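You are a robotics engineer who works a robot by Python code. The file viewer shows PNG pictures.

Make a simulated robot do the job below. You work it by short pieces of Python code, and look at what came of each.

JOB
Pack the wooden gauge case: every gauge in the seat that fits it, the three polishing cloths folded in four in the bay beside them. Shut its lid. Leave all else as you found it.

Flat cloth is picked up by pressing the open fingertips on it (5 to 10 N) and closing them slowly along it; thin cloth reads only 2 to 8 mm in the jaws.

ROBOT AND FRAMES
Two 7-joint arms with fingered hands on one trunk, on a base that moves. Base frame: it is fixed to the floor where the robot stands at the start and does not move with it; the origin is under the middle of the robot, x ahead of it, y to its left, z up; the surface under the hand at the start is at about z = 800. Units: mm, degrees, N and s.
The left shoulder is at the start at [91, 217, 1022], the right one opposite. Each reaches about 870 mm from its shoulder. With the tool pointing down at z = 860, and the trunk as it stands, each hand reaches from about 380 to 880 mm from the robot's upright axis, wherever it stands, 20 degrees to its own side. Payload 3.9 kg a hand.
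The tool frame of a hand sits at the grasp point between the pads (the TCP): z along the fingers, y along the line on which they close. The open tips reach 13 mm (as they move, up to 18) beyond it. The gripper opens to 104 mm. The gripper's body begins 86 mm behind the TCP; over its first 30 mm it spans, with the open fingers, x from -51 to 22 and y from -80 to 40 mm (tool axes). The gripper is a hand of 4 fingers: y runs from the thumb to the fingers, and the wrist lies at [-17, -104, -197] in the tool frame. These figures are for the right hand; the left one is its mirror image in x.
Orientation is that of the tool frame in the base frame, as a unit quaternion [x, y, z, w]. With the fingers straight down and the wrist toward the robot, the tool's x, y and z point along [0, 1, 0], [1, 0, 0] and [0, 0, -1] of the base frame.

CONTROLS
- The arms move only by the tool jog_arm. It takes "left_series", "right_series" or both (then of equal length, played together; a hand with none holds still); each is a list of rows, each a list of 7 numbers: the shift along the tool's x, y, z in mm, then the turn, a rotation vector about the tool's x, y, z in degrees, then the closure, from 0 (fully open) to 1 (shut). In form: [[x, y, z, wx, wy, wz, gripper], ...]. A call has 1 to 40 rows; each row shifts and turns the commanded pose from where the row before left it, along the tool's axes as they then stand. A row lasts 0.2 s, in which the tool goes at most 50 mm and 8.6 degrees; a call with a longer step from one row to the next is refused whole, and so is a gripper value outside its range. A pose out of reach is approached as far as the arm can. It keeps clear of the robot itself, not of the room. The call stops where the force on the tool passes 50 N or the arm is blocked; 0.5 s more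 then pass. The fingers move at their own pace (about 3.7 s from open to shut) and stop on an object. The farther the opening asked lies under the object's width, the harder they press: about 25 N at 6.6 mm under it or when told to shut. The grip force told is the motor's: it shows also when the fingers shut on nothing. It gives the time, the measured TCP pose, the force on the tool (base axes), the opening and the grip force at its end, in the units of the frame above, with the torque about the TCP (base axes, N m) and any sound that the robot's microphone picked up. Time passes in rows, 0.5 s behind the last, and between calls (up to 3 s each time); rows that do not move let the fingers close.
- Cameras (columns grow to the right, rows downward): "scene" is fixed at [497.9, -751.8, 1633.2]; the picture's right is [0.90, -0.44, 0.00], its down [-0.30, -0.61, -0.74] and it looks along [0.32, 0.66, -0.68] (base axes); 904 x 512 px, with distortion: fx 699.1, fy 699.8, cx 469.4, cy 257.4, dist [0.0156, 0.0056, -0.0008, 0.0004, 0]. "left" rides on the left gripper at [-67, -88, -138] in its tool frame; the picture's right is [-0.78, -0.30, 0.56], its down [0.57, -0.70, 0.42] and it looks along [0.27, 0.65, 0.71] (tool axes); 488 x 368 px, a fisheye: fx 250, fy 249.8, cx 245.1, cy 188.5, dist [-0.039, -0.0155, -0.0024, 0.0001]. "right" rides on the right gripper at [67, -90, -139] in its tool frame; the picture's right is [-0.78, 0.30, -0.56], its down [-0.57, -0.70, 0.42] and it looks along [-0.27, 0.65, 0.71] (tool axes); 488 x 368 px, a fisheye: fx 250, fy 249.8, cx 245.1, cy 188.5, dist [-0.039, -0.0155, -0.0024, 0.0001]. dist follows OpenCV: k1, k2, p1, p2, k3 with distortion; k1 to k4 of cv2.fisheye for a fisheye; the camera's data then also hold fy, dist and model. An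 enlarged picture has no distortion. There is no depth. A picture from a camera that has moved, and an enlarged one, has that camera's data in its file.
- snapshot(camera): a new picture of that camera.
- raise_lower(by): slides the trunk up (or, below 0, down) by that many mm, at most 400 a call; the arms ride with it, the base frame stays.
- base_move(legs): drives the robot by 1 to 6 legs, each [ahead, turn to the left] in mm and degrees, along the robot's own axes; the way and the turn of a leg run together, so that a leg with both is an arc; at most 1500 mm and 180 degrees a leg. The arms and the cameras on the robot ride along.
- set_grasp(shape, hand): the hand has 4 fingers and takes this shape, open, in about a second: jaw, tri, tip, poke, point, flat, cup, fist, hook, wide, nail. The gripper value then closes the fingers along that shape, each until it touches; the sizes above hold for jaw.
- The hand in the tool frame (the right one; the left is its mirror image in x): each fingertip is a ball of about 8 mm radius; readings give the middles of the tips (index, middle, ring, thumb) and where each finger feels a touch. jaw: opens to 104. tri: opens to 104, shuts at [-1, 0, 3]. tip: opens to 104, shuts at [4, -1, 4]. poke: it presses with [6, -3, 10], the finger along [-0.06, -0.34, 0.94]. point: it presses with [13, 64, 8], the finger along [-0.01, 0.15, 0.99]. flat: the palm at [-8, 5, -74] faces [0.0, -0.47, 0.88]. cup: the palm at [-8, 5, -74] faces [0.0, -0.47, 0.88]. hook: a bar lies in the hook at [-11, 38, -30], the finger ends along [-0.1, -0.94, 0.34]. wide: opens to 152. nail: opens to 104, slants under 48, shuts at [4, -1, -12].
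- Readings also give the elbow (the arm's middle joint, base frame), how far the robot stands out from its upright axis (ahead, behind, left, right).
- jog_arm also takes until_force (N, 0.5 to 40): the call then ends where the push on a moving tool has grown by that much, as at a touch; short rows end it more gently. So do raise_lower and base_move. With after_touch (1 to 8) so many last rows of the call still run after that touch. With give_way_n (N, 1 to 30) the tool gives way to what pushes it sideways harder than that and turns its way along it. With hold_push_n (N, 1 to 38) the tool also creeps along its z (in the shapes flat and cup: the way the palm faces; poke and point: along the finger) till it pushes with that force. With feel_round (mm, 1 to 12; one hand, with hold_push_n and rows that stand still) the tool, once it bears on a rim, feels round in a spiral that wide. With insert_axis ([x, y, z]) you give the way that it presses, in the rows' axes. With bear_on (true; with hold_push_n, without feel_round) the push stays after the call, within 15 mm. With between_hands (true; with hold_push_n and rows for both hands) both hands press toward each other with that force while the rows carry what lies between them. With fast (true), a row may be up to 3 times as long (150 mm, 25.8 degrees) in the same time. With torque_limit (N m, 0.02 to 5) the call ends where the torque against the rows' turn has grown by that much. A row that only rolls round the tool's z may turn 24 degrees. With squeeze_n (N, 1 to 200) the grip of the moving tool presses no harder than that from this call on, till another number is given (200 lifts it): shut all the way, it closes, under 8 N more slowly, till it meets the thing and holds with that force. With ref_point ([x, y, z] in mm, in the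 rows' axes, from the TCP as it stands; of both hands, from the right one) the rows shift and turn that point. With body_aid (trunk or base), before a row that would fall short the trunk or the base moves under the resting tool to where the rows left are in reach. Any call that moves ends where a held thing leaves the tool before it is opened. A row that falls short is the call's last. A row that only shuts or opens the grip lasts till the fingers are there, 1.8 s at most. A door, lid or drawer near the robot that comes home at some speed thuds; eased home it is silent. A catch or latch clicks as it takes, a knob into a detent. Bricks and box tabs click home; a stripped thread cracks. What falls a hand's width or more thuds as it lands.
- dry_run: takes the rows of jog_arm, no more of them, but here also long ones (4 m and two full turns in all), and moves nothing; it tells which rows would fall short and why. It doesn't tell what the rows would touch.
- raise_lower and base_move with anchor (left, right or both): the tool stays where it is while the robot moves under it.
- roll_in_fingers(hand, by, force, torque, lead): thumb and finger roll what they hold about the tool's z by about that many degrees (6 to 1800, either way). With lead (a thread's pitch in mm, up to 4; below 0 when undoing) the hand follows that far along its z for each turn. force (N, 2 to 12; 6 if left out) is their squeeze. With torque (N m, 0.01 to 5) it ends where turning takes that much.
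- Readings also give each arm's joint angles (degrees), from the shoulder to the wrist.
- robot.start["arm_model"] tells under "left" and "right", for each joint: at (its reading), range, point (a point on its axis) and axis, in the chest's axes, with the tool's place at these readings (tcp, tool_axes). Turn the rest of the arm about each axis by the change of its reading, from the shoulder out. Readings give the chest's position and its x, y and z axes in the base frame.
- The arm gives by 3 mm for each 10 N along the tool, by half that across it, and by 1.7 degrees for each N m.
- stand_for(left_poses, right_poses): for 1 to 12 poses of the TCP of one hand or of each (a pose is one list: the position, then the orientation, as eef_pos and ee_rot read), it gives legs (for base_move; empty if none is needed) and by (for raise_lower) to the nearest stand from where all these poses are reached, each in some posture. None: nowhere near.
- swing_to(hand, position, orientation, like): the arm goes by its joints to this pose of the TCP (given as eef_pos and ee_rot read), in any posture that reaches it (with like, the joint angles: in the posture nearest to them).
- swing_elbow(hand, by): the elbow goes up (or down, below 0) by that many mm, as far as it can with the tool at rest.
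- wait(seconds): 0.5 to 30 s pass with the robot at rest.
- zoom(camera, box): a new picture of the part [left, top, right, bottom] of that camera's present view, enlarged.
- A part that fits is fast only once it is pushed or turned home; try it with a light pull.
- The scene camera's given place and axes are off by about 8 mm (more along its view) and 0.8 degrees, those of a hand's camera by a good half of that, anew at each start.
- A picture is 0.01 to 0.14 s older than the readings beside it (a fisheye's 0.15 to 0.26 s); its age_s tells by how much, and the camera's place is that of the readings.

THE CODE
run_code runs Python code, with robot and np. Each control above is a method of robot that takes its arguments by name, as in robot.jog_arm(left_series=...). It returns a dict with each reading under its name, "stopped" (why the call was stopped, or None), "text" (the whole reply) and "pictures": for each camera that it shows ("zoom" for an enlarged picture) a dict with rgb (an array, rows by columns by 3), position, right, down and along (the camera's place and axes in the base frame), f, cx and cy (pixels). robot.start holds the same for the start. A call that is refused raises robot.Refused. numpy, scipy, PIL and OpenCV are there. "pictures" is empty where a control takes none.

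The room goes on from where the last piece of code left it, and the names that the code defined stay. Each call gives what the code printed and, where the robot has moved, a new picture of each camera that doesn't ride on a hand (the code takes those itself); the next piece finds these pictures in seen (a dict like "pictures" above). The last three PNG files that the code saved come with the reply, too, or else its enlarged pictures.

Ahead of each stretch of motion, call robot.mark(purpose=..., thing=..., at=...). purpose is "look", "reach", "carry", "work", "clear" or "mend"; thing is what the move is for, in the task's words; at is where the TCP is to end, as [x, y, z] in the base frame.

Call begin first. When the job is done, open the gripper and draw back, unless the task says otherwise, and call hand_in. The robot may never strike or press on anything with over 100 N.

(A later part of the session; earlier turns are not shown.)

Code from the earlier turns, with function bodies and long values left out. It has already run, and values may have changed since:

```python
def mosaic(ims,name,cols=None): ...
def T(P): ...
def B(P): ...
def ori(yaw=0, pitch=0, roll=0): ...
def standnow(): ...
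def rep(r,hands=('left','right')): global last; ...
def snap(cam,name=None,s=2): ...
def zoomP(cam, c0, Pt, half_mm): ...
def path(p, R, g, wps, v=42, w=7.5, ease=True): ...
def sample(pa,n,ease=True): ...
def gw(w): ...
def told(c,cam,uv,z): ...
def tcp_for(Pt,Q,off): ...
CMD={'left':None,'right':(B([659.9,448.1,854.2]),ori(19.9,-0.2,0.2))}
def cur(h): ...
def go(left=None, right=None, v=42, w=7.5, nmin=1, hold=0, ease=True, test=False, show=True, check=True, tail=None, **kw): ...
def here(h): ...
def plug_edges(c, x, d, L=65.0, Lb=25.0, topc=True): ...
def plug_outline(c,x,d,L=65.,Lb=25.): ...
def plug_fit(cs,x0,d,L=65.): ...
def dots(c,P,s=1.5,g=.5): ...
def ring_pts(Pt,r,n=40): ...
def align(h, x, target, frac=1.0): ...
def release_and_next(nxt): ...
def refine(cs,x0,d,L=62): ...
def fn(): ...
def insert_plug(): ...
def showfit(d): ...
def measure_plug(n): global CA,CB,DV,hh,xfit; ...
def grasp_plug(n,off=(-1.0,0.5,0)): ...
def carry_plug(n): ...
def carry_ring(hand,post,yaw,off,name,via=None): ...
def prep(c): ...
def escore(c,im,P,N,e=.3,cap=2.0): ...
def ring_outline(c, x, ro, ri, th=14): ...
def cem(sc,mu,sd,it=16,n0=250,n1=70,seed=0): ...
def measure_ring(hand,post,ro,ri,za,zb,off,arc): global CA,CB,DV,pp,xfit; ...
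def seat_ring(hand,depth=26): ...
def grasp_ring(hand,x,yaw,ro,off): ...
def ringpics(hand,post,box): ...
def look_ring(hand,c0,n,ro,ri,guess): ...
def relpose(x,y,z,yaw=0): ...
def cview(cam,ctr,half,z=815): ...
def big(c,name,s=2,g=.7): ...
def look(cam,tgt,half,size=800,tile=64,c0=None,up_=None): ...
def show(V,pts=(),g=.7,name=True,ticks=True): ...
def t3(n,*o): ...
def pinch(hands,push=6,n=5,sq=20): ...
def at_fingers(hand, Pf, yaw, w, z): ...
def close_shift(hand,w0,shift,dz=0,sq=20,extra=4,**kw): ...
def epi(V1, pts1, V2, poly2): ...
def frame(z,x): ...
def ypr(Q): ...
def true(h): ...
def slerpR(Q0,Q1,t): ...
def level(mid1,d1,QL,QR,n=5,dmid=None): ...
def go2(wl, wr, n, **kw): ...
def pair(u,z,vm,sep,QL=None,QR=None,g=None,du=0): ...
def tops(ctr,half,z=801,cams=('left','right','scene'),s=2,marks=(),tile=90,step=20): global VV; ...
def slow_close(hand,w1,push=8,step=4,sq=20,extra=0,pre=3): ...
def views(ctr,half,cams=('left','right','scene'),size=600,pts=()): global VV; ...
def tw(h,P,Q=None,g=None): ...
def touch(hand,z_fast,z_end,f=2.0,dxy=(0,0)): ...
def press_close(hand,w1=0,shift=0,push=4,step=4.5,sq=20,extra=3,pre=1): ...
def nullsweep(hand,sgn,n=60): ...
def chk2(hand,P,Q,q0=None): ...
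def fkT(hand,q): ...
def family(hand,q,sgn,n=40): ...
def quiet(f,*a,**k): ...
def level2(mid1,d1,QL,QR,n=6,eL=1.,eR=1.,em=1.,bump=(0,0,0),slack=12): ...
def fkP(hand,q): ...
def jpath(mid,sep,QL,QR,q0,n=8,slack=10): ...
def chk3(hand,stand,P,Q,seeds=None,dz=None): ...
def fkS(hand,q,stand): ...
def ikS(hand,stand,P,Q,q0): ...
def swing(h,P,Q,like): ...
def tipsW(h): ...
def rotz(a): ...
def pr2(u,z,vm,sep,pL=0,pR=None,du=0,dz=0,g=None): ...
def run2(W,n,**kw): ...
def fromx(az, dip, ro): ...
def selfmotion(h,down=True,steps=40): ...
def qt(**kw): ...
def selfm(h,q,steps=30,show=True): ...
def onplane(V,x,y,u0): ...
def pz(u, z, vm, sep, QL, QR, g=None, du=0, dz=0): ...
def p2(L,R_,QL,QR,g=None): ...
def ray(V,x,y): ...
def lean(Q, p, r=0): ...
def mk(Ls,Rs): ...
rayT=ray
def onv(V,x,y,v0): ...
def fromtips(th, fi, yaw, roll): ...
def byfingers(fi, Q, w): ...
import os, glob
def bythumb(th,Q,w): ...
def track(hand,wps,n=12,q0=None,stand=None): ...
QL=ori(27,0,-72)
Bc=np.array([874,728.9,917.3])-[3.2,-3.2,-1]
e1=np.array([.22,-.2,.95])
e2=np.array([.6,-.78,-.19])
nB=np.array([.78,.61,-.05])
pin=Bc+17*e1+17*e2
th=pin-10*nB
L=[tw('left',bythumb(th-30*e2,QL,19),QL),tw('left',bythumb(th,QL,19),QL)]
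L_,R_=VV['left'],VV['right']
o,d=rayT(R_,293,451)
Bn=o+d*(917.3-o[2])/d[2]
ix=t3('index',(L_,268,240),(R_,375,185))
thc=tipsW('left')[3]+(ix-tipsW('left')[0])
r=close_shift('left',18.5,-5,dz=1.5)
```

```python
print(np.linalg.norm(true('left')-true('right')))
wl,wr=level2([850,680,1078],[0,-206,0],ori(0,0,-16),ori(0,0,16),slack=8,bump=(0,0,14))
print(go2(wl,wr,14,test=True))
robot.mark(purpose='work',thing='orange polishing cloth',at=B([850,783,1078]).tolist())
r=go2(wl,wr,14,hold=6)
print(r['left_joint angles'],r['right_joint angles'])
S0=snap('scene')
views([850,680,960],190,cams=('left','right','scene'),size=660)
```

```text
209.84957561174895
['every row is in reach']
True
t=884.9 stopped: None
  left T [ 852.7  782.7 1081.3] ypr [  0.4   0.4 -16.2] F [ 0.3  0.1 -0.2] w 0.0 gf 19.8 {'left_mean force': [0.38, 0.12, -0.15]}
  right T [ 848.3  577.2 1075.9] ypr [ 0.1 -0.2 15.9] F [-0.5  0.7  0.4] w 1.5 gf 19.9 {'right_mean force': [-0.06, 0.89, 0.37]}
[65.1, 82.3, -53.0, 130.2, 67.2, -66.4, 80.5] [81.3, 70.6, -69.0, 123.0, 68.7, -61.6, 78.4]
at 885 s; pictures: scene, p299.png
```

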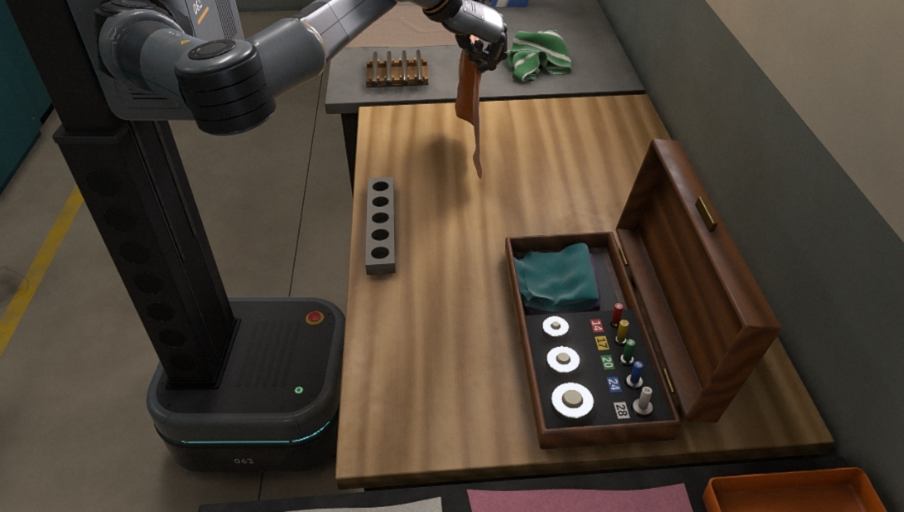

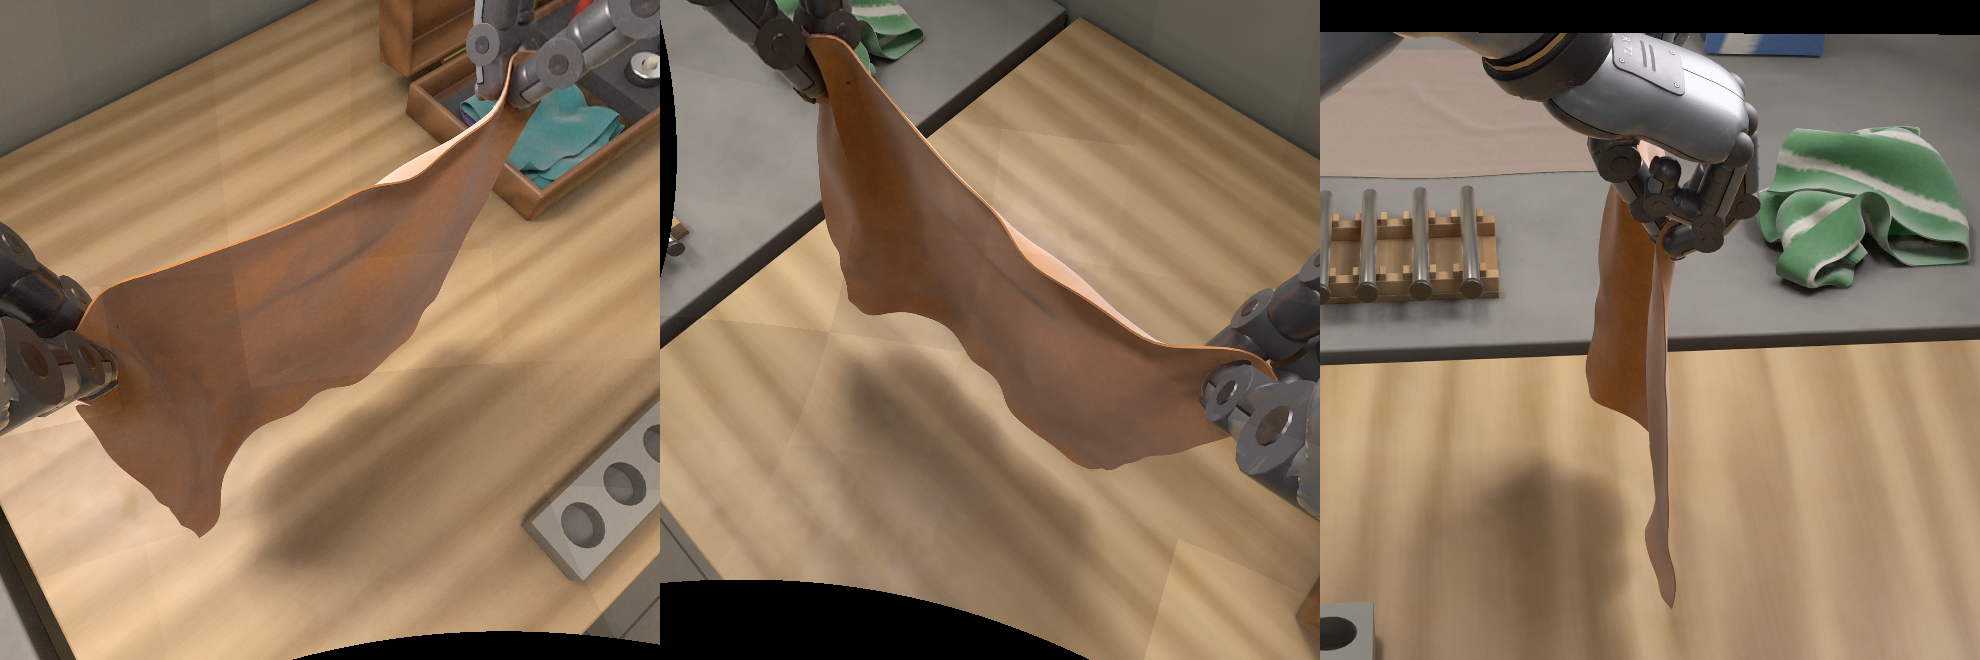

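```python
L_,R_,S_=VV['left'],VV['right'],VV['scene']
t3('D',(L_,199,537),(R_,190,299),(S_,270,398))
t3('C',(S_,352,608),(L_,437,300))
S0=snap('scene')
ims=[]
for h in ('left','right'):
    for c in ('left','right'):
        V=look(c,true(h),40,480);ims.append(show(V,[true(h),true(h)+[0,0,20]],name=False))
mosaic(ims,fn(),4)
```

```text
D [824.7 819.8 833.7] [2.3 4.  2. ]
C [854.2 562.3 848.8] [2.3 2.3]
at 885 s; pictures: p300.png
```

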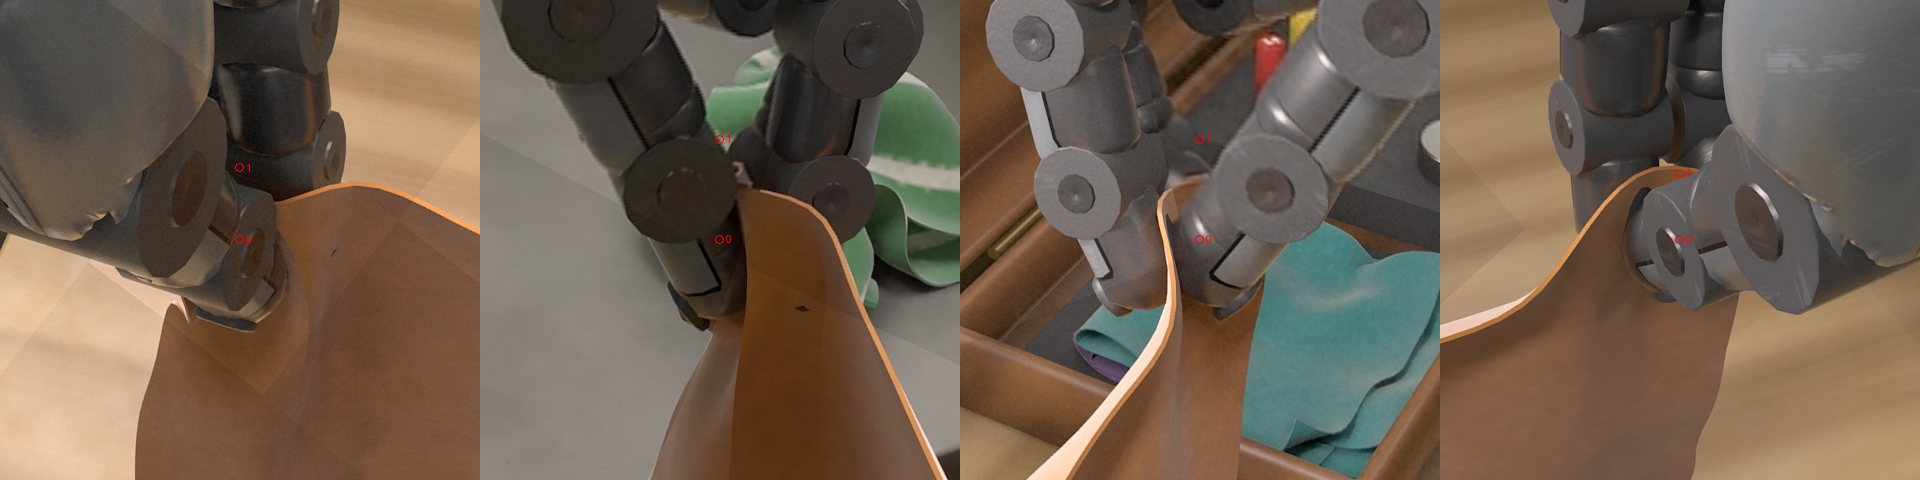

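```python
def f1(u,z,p,sep=213,dz=0,du=0,vm=680,g=None):
    return p2([u+du/2,vm+sep/2,z+dz/2],[u-du/2,vm-sep/2,z-dz/2],lean(ori(0,0,-16),p),lean(ori(0,0,16),p),g)
W=[f1(828,1060,0,210,10),f1(862,1039,0,212,10),f1(908,1017,0,213,10,2),f1(960,980,2,213,8,5),f1(1010,916,5,213,6,7)]
print(run2(W,18,test=True))
robot.mark(purpose='work',thing='orange polishing cloth',at=B([1010,786,919]).tolist())
r=run2(W,18,hold=2)
S0=snap('scene')
tops([920,680],170)
```

```text
['every row is in reach']
True
t=889.4 stopped: None
  left T [1015.9  786.7  922.5] ypr [  0.1   5.1 -16.3] F [ 0.4 -0.1 -0.2] w 0.0 gf 20.3 {'left_mean force': [0.38, -0.04, -0.17]}
  right T [1005.   573.1  910.7] ypr [ 0.3  5.1 15.7] F [-0.6  1.   0.4] w 1.5 gf 19.9 {'right_mean force': [-0.04, 0.93, 0.41]}
at 889 s; pictures: scene
```

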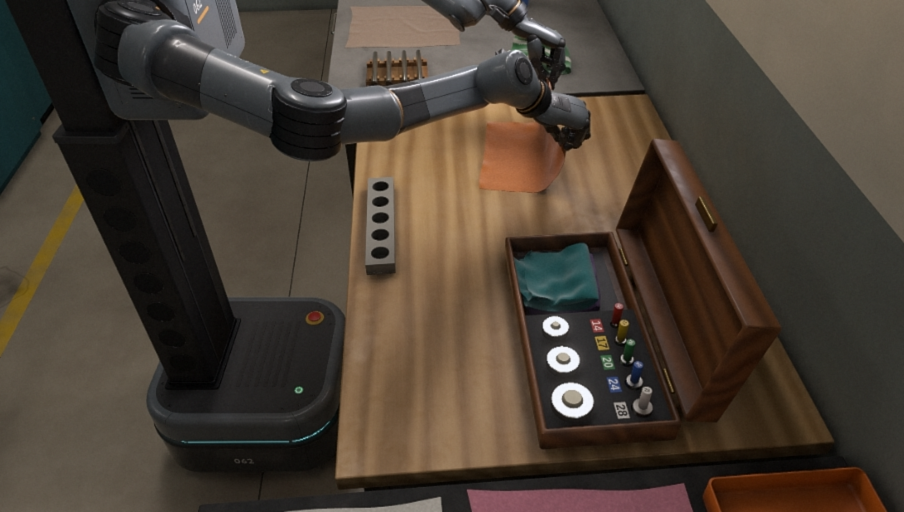

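```python
print(sorted(glob.glob('p*.png')))
for f in sorted(glob.glob('p[0-9][0-9][0-9].png')): os.remove(f)
tops([920,680],170)
print(glob.glob('*.png'))
```

```text
['p256.png', 'p257.png', 'p258.png', 'p259.png', 'p260.png', 'p262.png', 'p263.png', 'p264.png', 'p265.png', 'p266.png', 'p267.png', 'p268.png', 'p269.png', 'p270.png', 'p271.png', 'p272.png', 'p273.png', 'p274.png', 'p275.png', 'p276.png', 'p277.png', 'p278.png', 'p279.png', 'p280.png', 'p281.png', 'p282.png', 'p283.png', 'p284.png', 'p285.png', 'p286.png', 'p287.png', 'p288.png', 'p289.png', 'p290.png', 'p291.png', 'p292.png', 'p293.png', 'p294.png', 'p295.png', 'p296.png', 'p297.png', 'p298.png', 'p299.png', 'p300.png', 'p301.png']
['r.png', 'a.png', 'c.png', 'zl2.png', 'tmp.png', 'zl1.png', 'z3.png', 'z1.png', 'l.png', 'z4.png', 'zr1.png', 'p302.png', 'z2.png', 'b.png']
at 889 s; pictures: none, as the robot has not moved
```

View /workdir/runs/start0/p302.png

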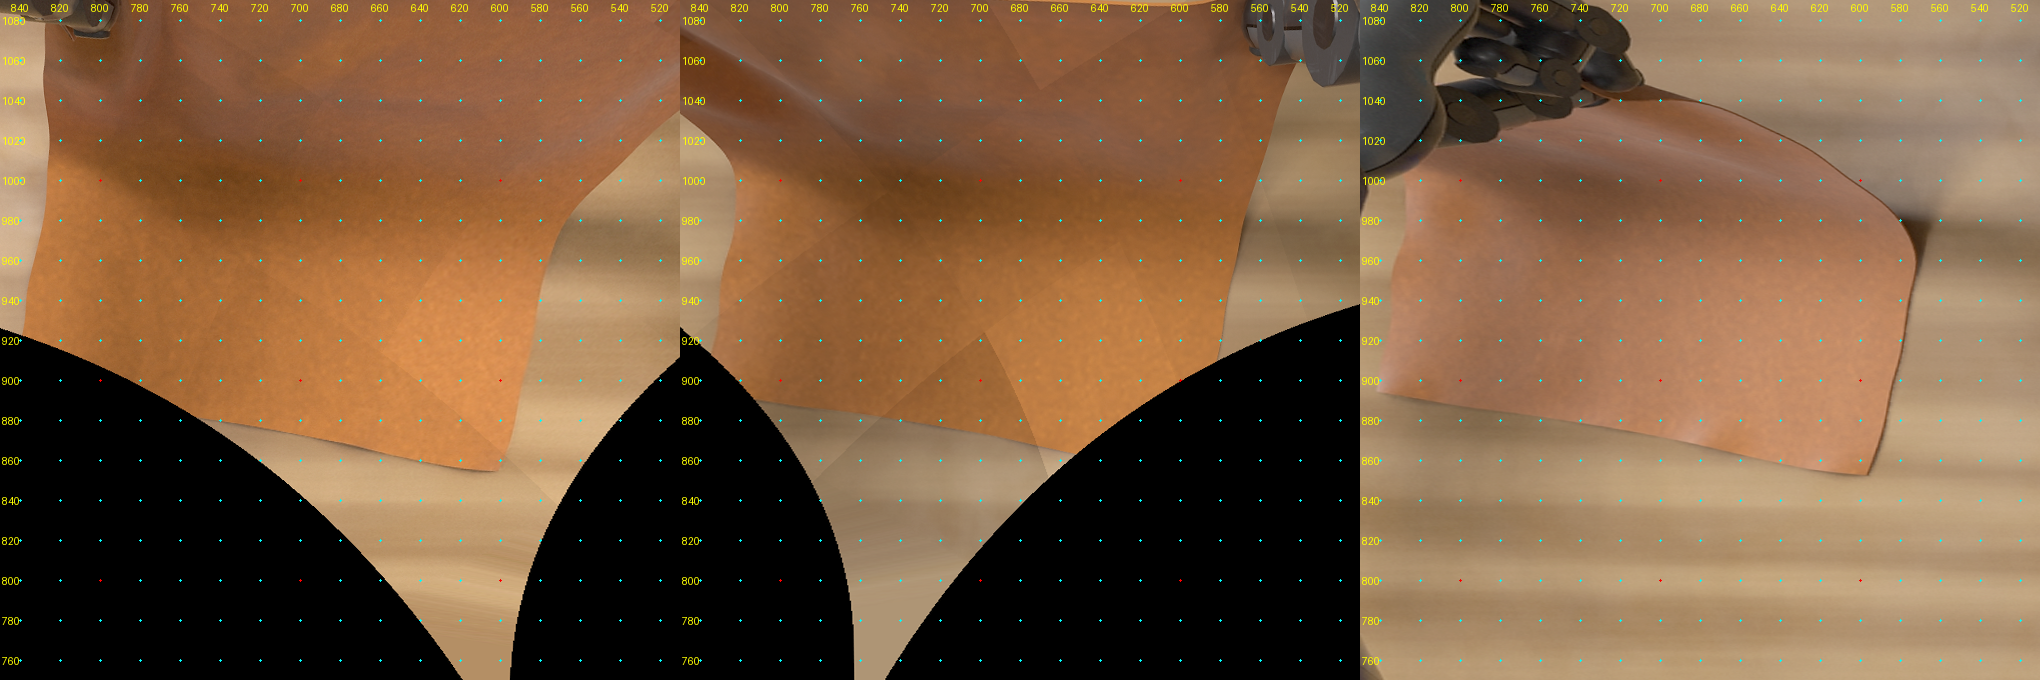

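```python
Hm=np.array([873,719.]);yawc=-9.5
av=np.array([np.cos(np.radians(yawc)),np.sin(np.radians(yawc))]);lv=np.array([-av[1],av[0]])
def f1c(aL,aR,z,p,dz=0,l0=0,half=107,yaw=None,g=None):
    yaw=yawc if yaw is None else yaw
    return p2(np.r_[Hm+aL*av+(l0+half)*lv,z+dz/2],np.r_[Hm+aR*av+(l0-half)*lv,z-dz/2],ori(yaw,p,-16),ori(yaw,p,16),g)
W=[f1c(100,116,906,6,7,-5,106.5,-6),f1c(64,72,881,8,4,-1),f1c(32,38,849,8,2)]
print(run2(W,11,test=True))
robot.mark(purpose='work',thing='orange polishing cloth',at=B([909,821,822]).tolist())
r=run2(W,11,hold=2)
S0=snap('scene')
tops([925,710],160)
```

```text
['every row is in reach']
True
t=892.0 stopped: None
  left T [924.4 818.9 853.6] ypr [ -9.2   8.1 -15.9] F [ 0.4 -0.2 -0.2] w 0.0 gf 20.3 {'left_mean force': [0.12, 0.03, -0.18]}
  right T [891.  606.9 845.7] ypr [-9.3  7.9 15.9] F [-0.7  0.9  0.6] w 1.5 gf 20.1 {'right_mean force': [-0.23, 1.03, 0.58]}
at 892 s; pictures: scene, p303.png
```

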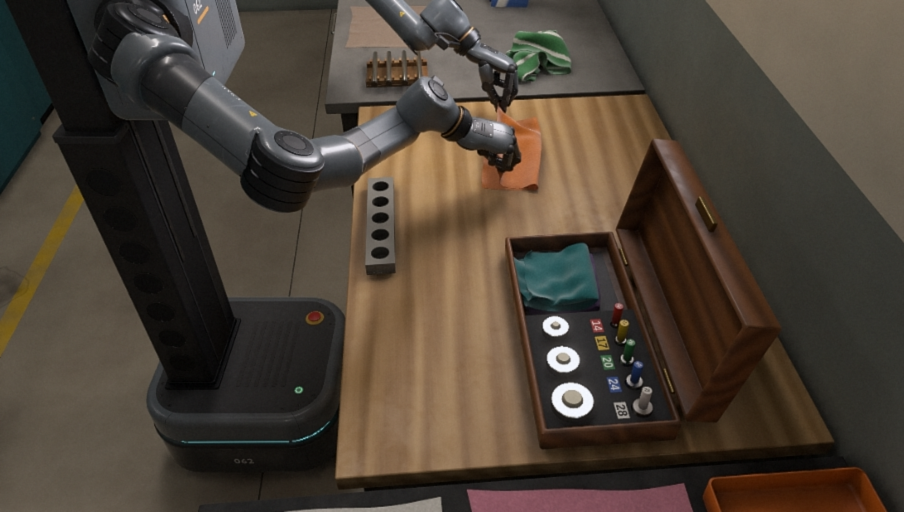

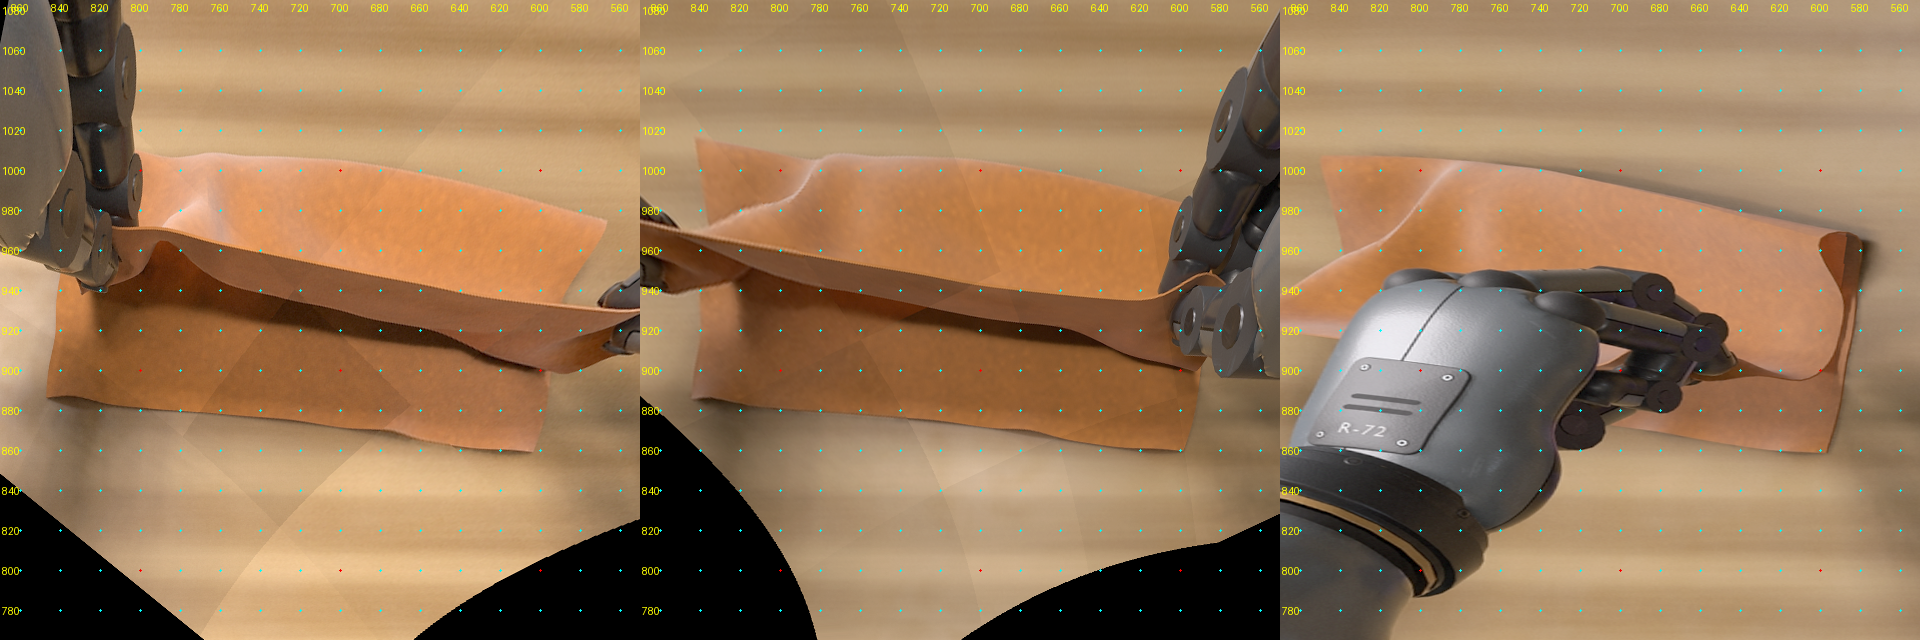

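```python
Hm=np.array([872.5,721.]);yawc=-6.8
av=np.array([np.cos(np.radians(yawc)),np.sin(np.radians(yawc))]);lv=np.array([-av[1],av[0]])
W=[f1c(26,35,835,8,1),f1c(19,28,821,8,0)]
r=run2(W,6,hold=2)
S0=snap('scene')
tops([925,715],155)
```

```text
t=893.7 stopped: None
  left T [906.9 824.5 824.7] ypr [ -6.4   7.9 -16.1] F [ 0.4 -0.2 -0.1] w 0.0 gf 19.9 {'left_mean force': [0.3, -0.1, -0.08]}
  right T [885.7 611.6 818.6] ypr [-6.8  8.  15.8] F [-0.4  0.8  0.7] w 1.5 gf 20.0 {'right_mean force': [-0.27, 0.89, 0.73]}
at 894 s; pictures: scene, p304.png
```

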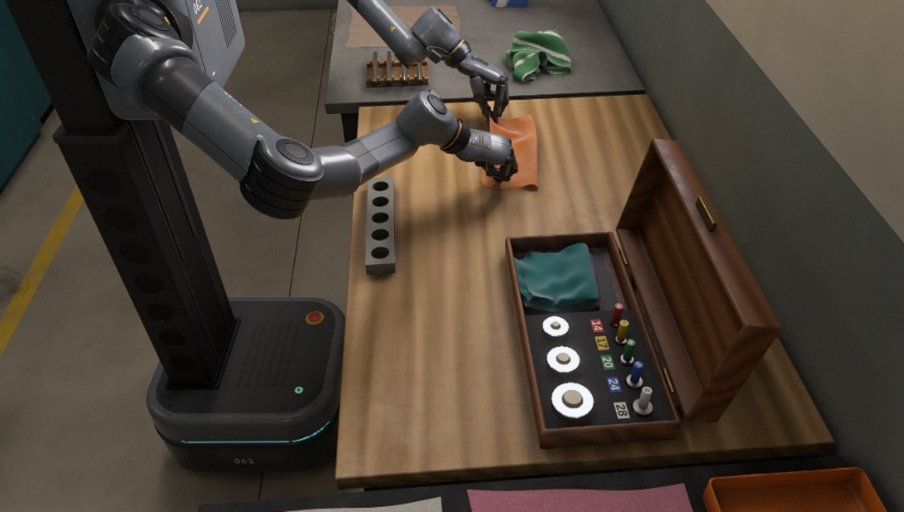

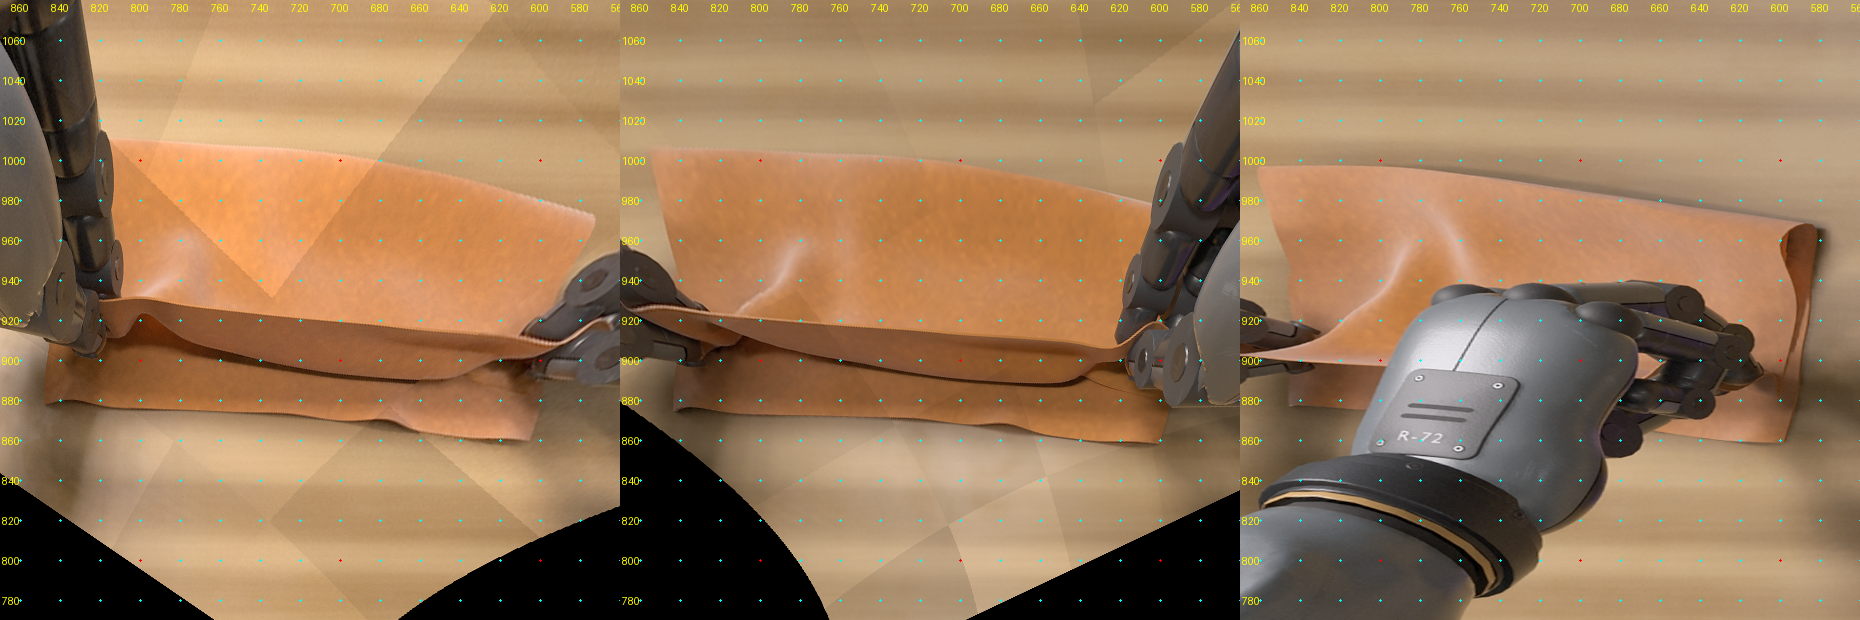

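```python
robot.mark(purpose='clear',thing='orange polishing cloth',at=B([860,825,905]).tolist())
pl,pr_=true('left'),true('right');a3=np.r_[av,0]
r=go(left=[tw('left',pl-7*a3+[0,0,1],None,gw(20))],right=[tw('right',pr_-7*a3+[0,0,1],None,gw(20))],nmin=5,ease=False)
S0=snap('scene')
ims=[]
for h in ('left','right'):
    for c in ('left','right'):
        V=look(c,true(h)+[5,0,-3],45,480);ims.append(show(V,name=False))
mosaic(ims,fn(),4)
```

```text
t=895.2 stopped: None
  left T [898.9 825.2 825.8] ypr [ -6.5   7.8 -16. ] F [0.5 0.5 0. ] w 18.5 gf 0.1 {}
  right T [879.3 611.8 818.9] ypr [-6.8  8.  15.8] F [-0.4  0.7  0.4] w 20.4 gf 0.0 {}
at 895 s; pictures: scene, p305.png
```

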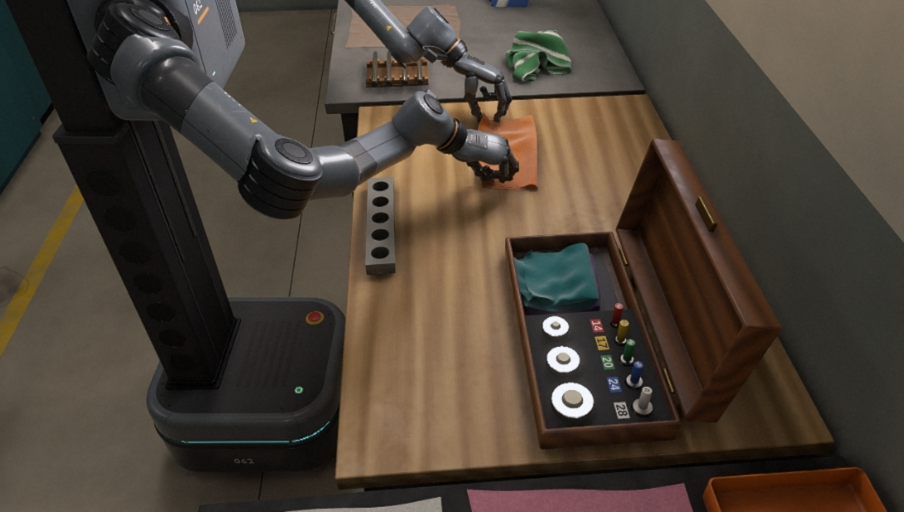

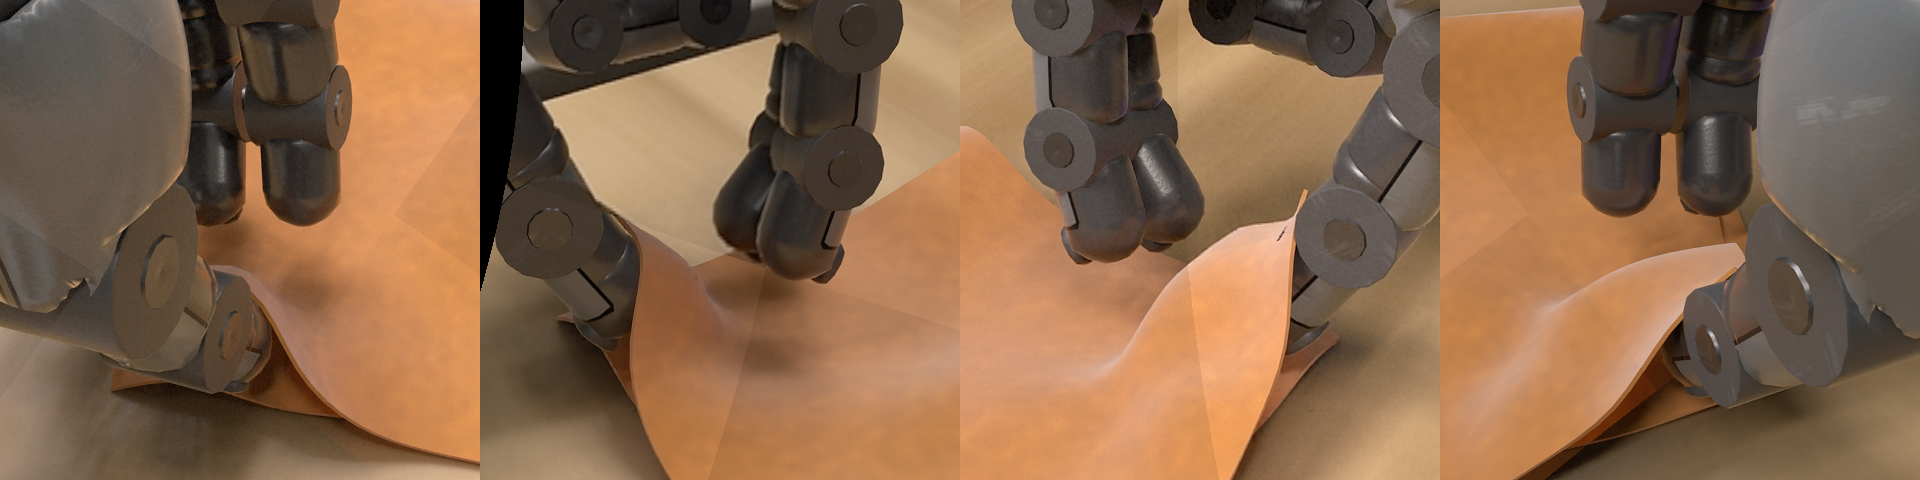

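```python
pl,pr_=true('left'),true('right')
L=[tw('left',pl-15*a3+[0,0,6]),tw('left',pl-36*a3+[0,3,20]),tw('left',[850,850,890],ori(-4,4,-24),gw(30))]
R_=[tw('right',pr_-15*a3+[0,0,6]),tw('right',pr_-36*a3+[0,0,20]),tw('right',[850,640,900],ori(5,4,10),gw(30))]
r=go(left=L,right=R_,nmin=7,hold=1)
S0=snap('scene')
tops([925,720],155)
```

```text
t=897.0 stopped: None
  left T [852.3 848.4 893.3] ypr [ -3.8   4.5 -24. ] F [ 0.2  0.3 -0.1] w 28.1 gf 0.0 {}
  right T [848.1 639.5 898.1] ypr [ 4.9  4.2 10. ] F [-0.2  0.6  0.5] w 30.0 gf 0.1 {}
at 897 s; pictures: scene, p306.png
```

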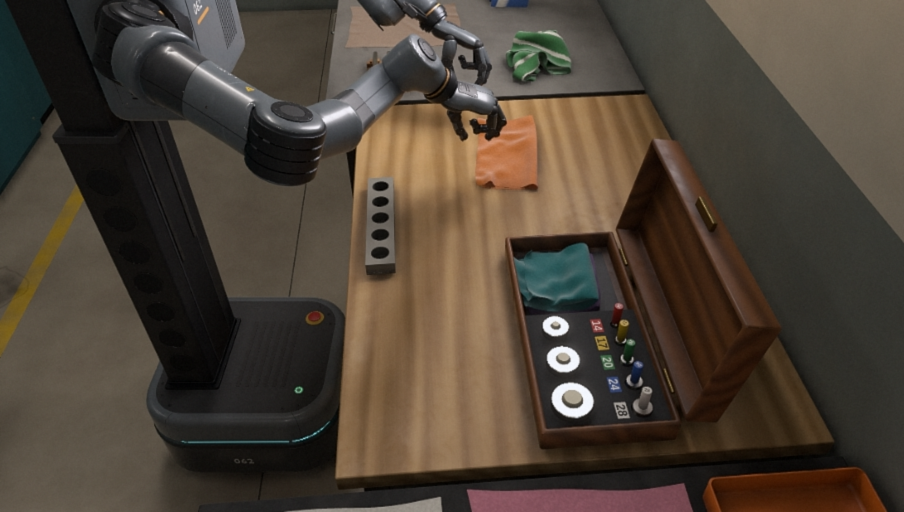

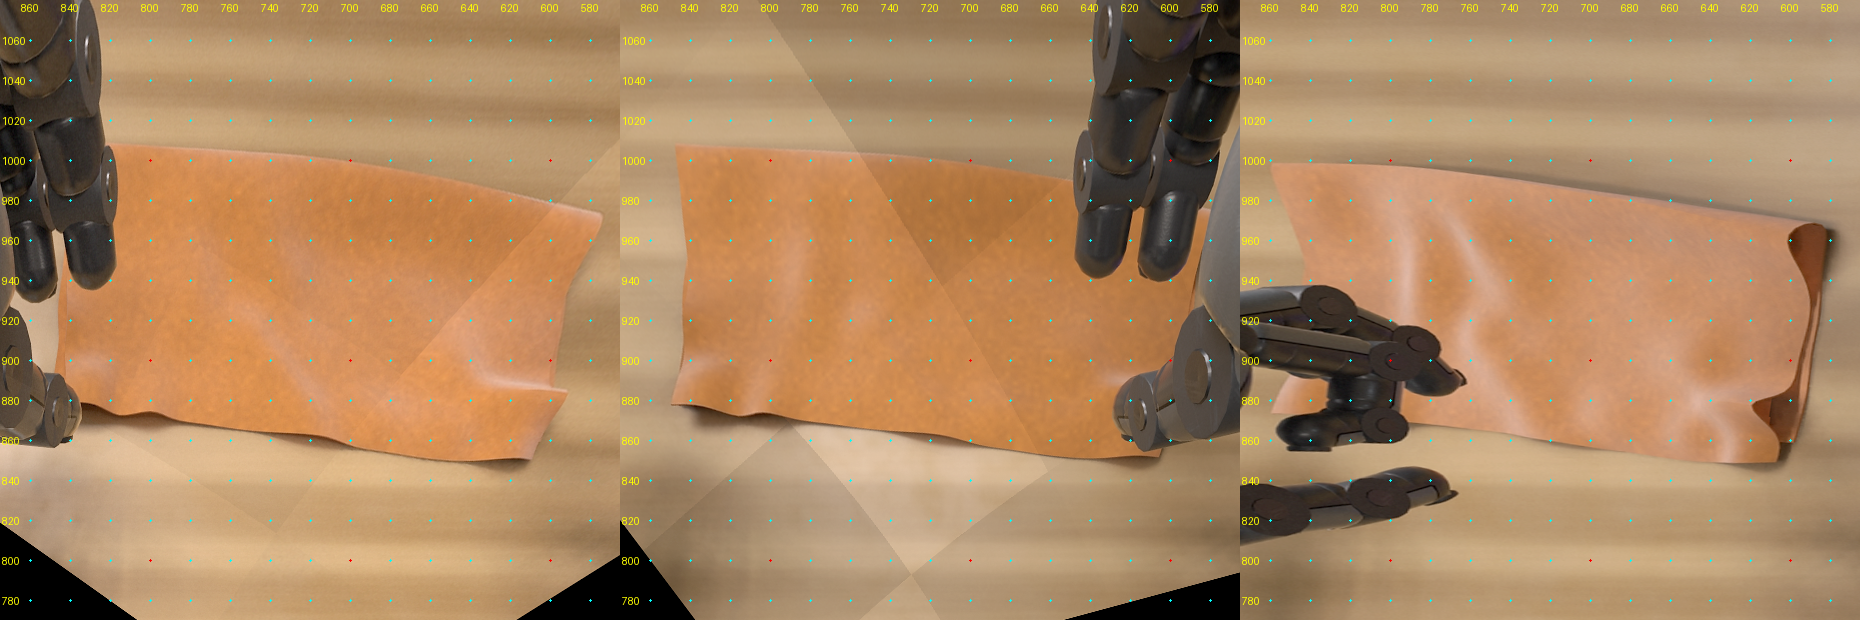

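```python
robot.mark(purpose='reach',thing='crease corner of the orange polishing cloth',at=B([983,835,812]).tolist())
r=robot.base_move(legs=[[60,0]],anchor='left');CMD['left']=CMD['right']=None
rep(r);print(standnow(),r['left_joint angles'],r['right_joint angles'])
QRc=ori(35,-1,0)
L=[tw('left',[855,915,895],ori(0,0,-42),gw(30))]
R_=[tw('right',[950,760,885],ori(25,0,4),gw(34)),tw('right',[980,830,850],QRc,gw(34))]
print(qt(left=L,right=R_),qt(left=L,right=R_+[tw('right',[984,836,808],QRc)]))
track('left',[([855,915,895],ori(0,0,-42)),([885,800,820],ori(0,0,-48))])
```

```text
t=898.8 stopped: None
  left T [852.7 848.9 892.2] ypr [ -3.8   4.4 -23.9] F [ 0.5 -0.  -0.6] w 28.1 gf 0.1 {}
  right T [907.9 634.  896.6] ypr [ 4.9  4.1 10. ] F [-0.3  0.6  0.1] w 30.0 gf 0.2 {}
[337.7 681.2  -5.2] [20.0, 94.2, -52.7, 133.2, 22.2, -26.3, 95.9] [65.4, 52.0, -81.5, 115.5, 31.2, -57.6, 88.5]
(True, "6 rows: ['every row is in reach']") (True, "7 rows: ['every row is in reach']")
   [  5 102 -44 121  24   5 108] e0 m23 [ 481. 1180. 1215.]
   [ 12  69 -47 114  34 -12  85] e0 m30 [ 515. 1150. 1058.]
at 899 s; pictures: scene
```

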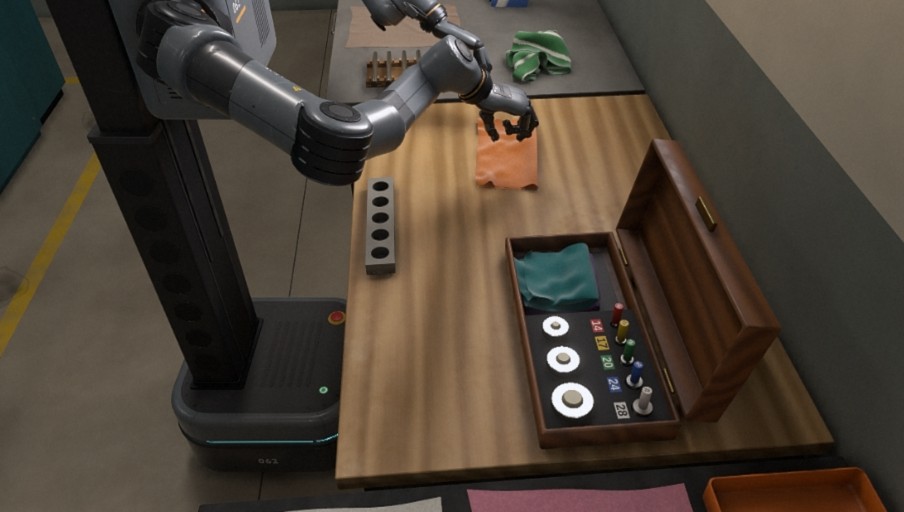

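```python
L=[tw('left',[850,920,895],ori(10,0,-30),gw(30))]
R_=[tw('right',[950,760,890],ori(25,0,4),gw(34)),tw('right',[980,832,842],QRc,gw(34))]
print(qt(left=L,right=R_))
r=go(left=L,right=R_,v=34,hold=1)
print(r['left_joint angles'],r['right_joint angles'])
print([t.round(1) for t in tipsW('right')])
S0=snap('scene')
views([975,835,812],65,cams=('left','right','scene'),size=660)
```

```text
(True, "6 rows: ['every row is in reach']")
t=900.7 stopped: None
  left T [851.6 919.8 898.8] ypr [ 10.1  -0.1 -30. ] F [ 0.3  0.  -0.5] w 28.1 gf 0.0 {}
  right T [977.2 832.3 841.2] ypr [34.8 -0.9 -0.1] F [-0.1  0.3  0.3] w 33.7 gf 0.1 {}
[4.0, 106.2, -41.8, 129.5, 11.5, -15.3, 123.5] [79.9, 7.0, -88.1, 61.3, 59.0, -43.3, 45.2]
[array([994.9, 854. , 838.3]), array([1005.8,  837.9,  838.5]), array([991.9, 804.4, 897.6]), array([958.1, 818.6, 840.7])]
at 901 s; pictures: scene, p307.png
```

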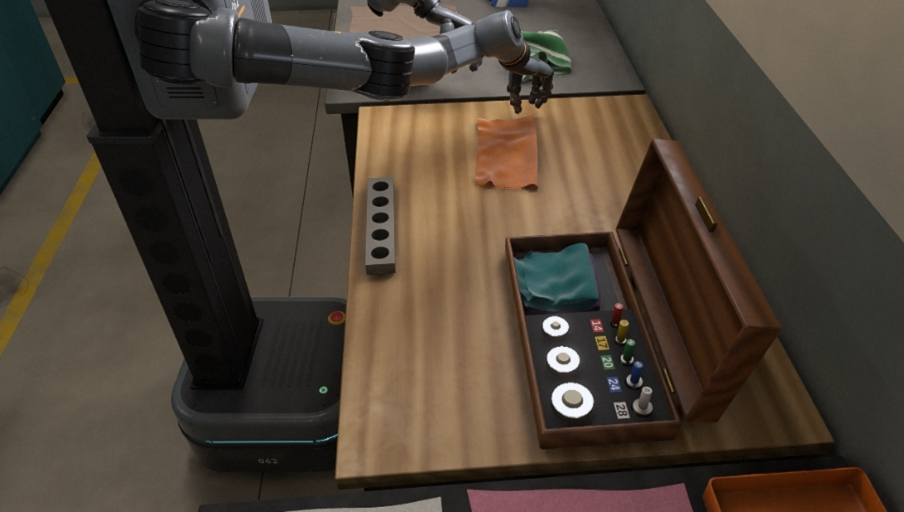

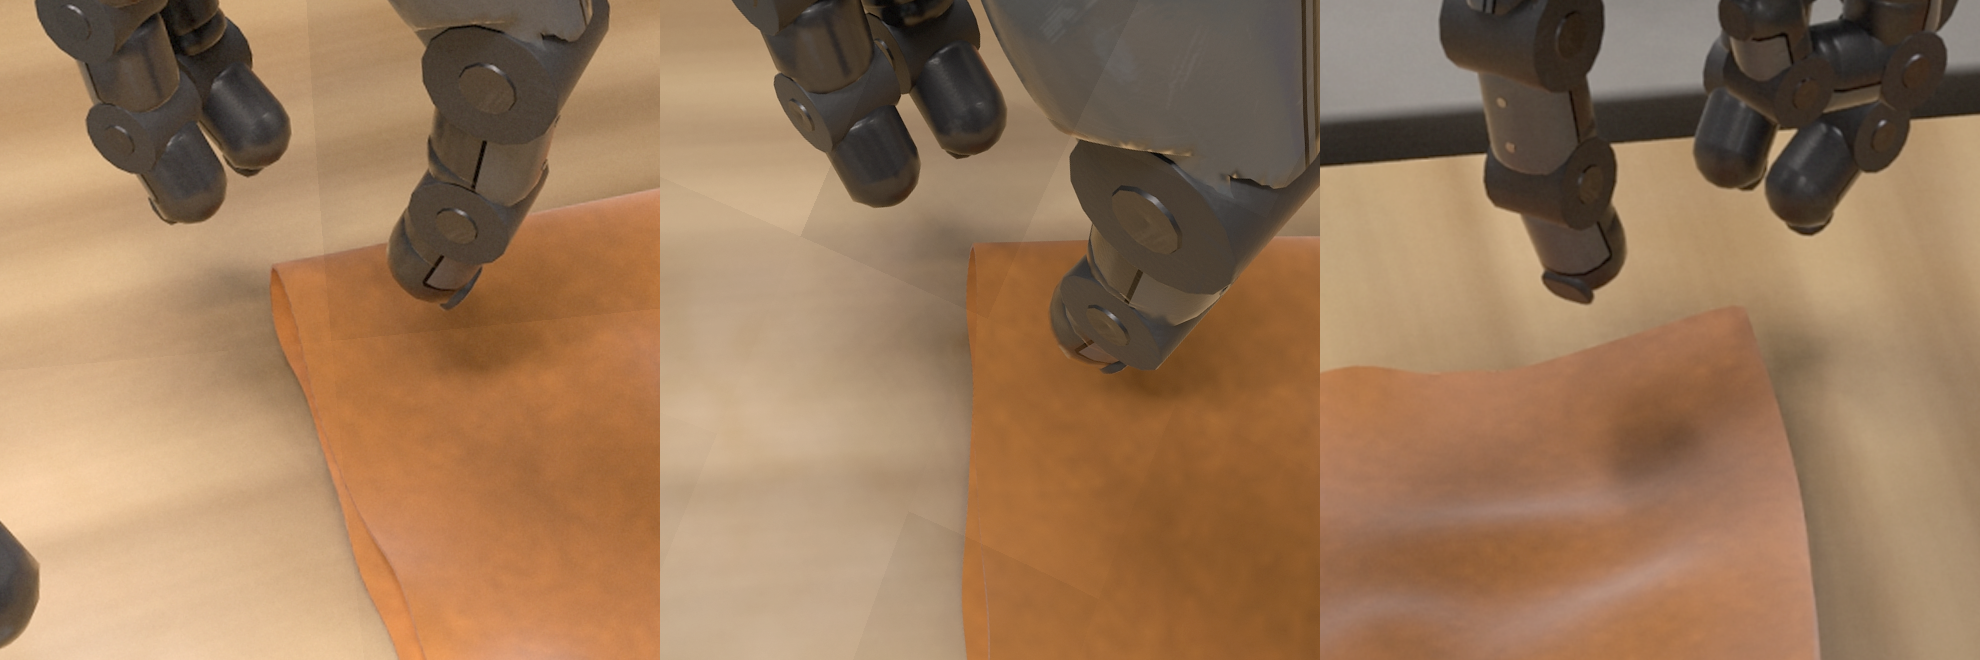

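```python
L_,R_,S_=VV['left'],VV['right'],VV['scene']
K=t3('corner',(L_,273,267),(R_,313,247),(S_,424,309))
t3('corner rs',(R_,313,247),(S_,424,309))
ix=t3('index',(L_,192,187),(R_,226,172),(S_,408,153));mi=t3('middle',(L_,256,134),(R_,312,120),(S_,480,195))
tp=tipsW('right');print(ix-tp[0],mi-tp[1])
for p in [(313,400),(303,600),(500,238),(640,238)]:
    o,d=rayT(R_,*p);z=801 if p[0]<400 else 810;print((o+d*(z-o[2])/d[2]).round(1))
```

```text
corner [994.9 838.6 812.5] [1.4 1.5 0.3]
corner rs [994.2 837.2 813.4] [0.1 0.1]
index [994.3 854.3 838.9] [1.5 1.6 0.3]
middle [1005.9  837.7  838.2] [1.5 1.4 0.5]
[-0.6  0.4  0.7] [ 0.1 -0.2 -0.3]
[965.2 839.  801. ]
[925.1 843.1 801. ]
[996.1 797.6 810. ]
[994.2 768.2 810. ]
at 901 s; pictures: none, as the robot has not moved
```

```python
QRc=ori(27,-1.5,0)
P=bythumb([960.5,814.5,811],QRc,37);print(P)
go(right=[tw('right',P+[0,0,7],QRc,gw(37))],v=12)
r=go(right=[tw('right',P+[0,0,-6],QRc)],v=3,ease=False,until_force=2.5,check=False)
print([t.round(1) for t in tipsW('right')])
S0=snap('scene')
views([980,828,810],55,cams=('left','right','scene'),size=660)
```

```text
[984.4 826.7 813.1]
t=901.6 stopped: None
  right T [981.9 826.8 819.5] ypr [26.9 -1.4  0.2] F [-0.1  0.6  0.7] w 37.0 gf 0.1 {}
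t=903.3 stopped: stopped in row 5 (right hand): the force on the tool changed by as much as was asked; the commanded pose now lies on the row's line, as far along as the tool got
  right T [982.1 827.7 809.4] ypr [27.  -1.3  0.2] F [0.  0.2 1.3] w 37.0 gf 0.2 {'right_touch': [[13.9, 27.3, 13.5], None, None, None]}
   stopped in row 5 (right hand) the force on the tool changed by as much as was asked; the commanded pose now lies on the row's line, as far along as the tool got
  > ["stopped in row 5 (right hand): the force on the tool changed by as much as was asked; the commanded pose now lies on the row's line, as far along as the tool got"]
[array([1002.9,  847.9,  806.8]), array([1012.2,  828.9,  806.5]), array([993.3, 798.1, 865.6]), array([959.6, 815. , 808.9])]
at 903 s; pictures: scene, p308.png
```

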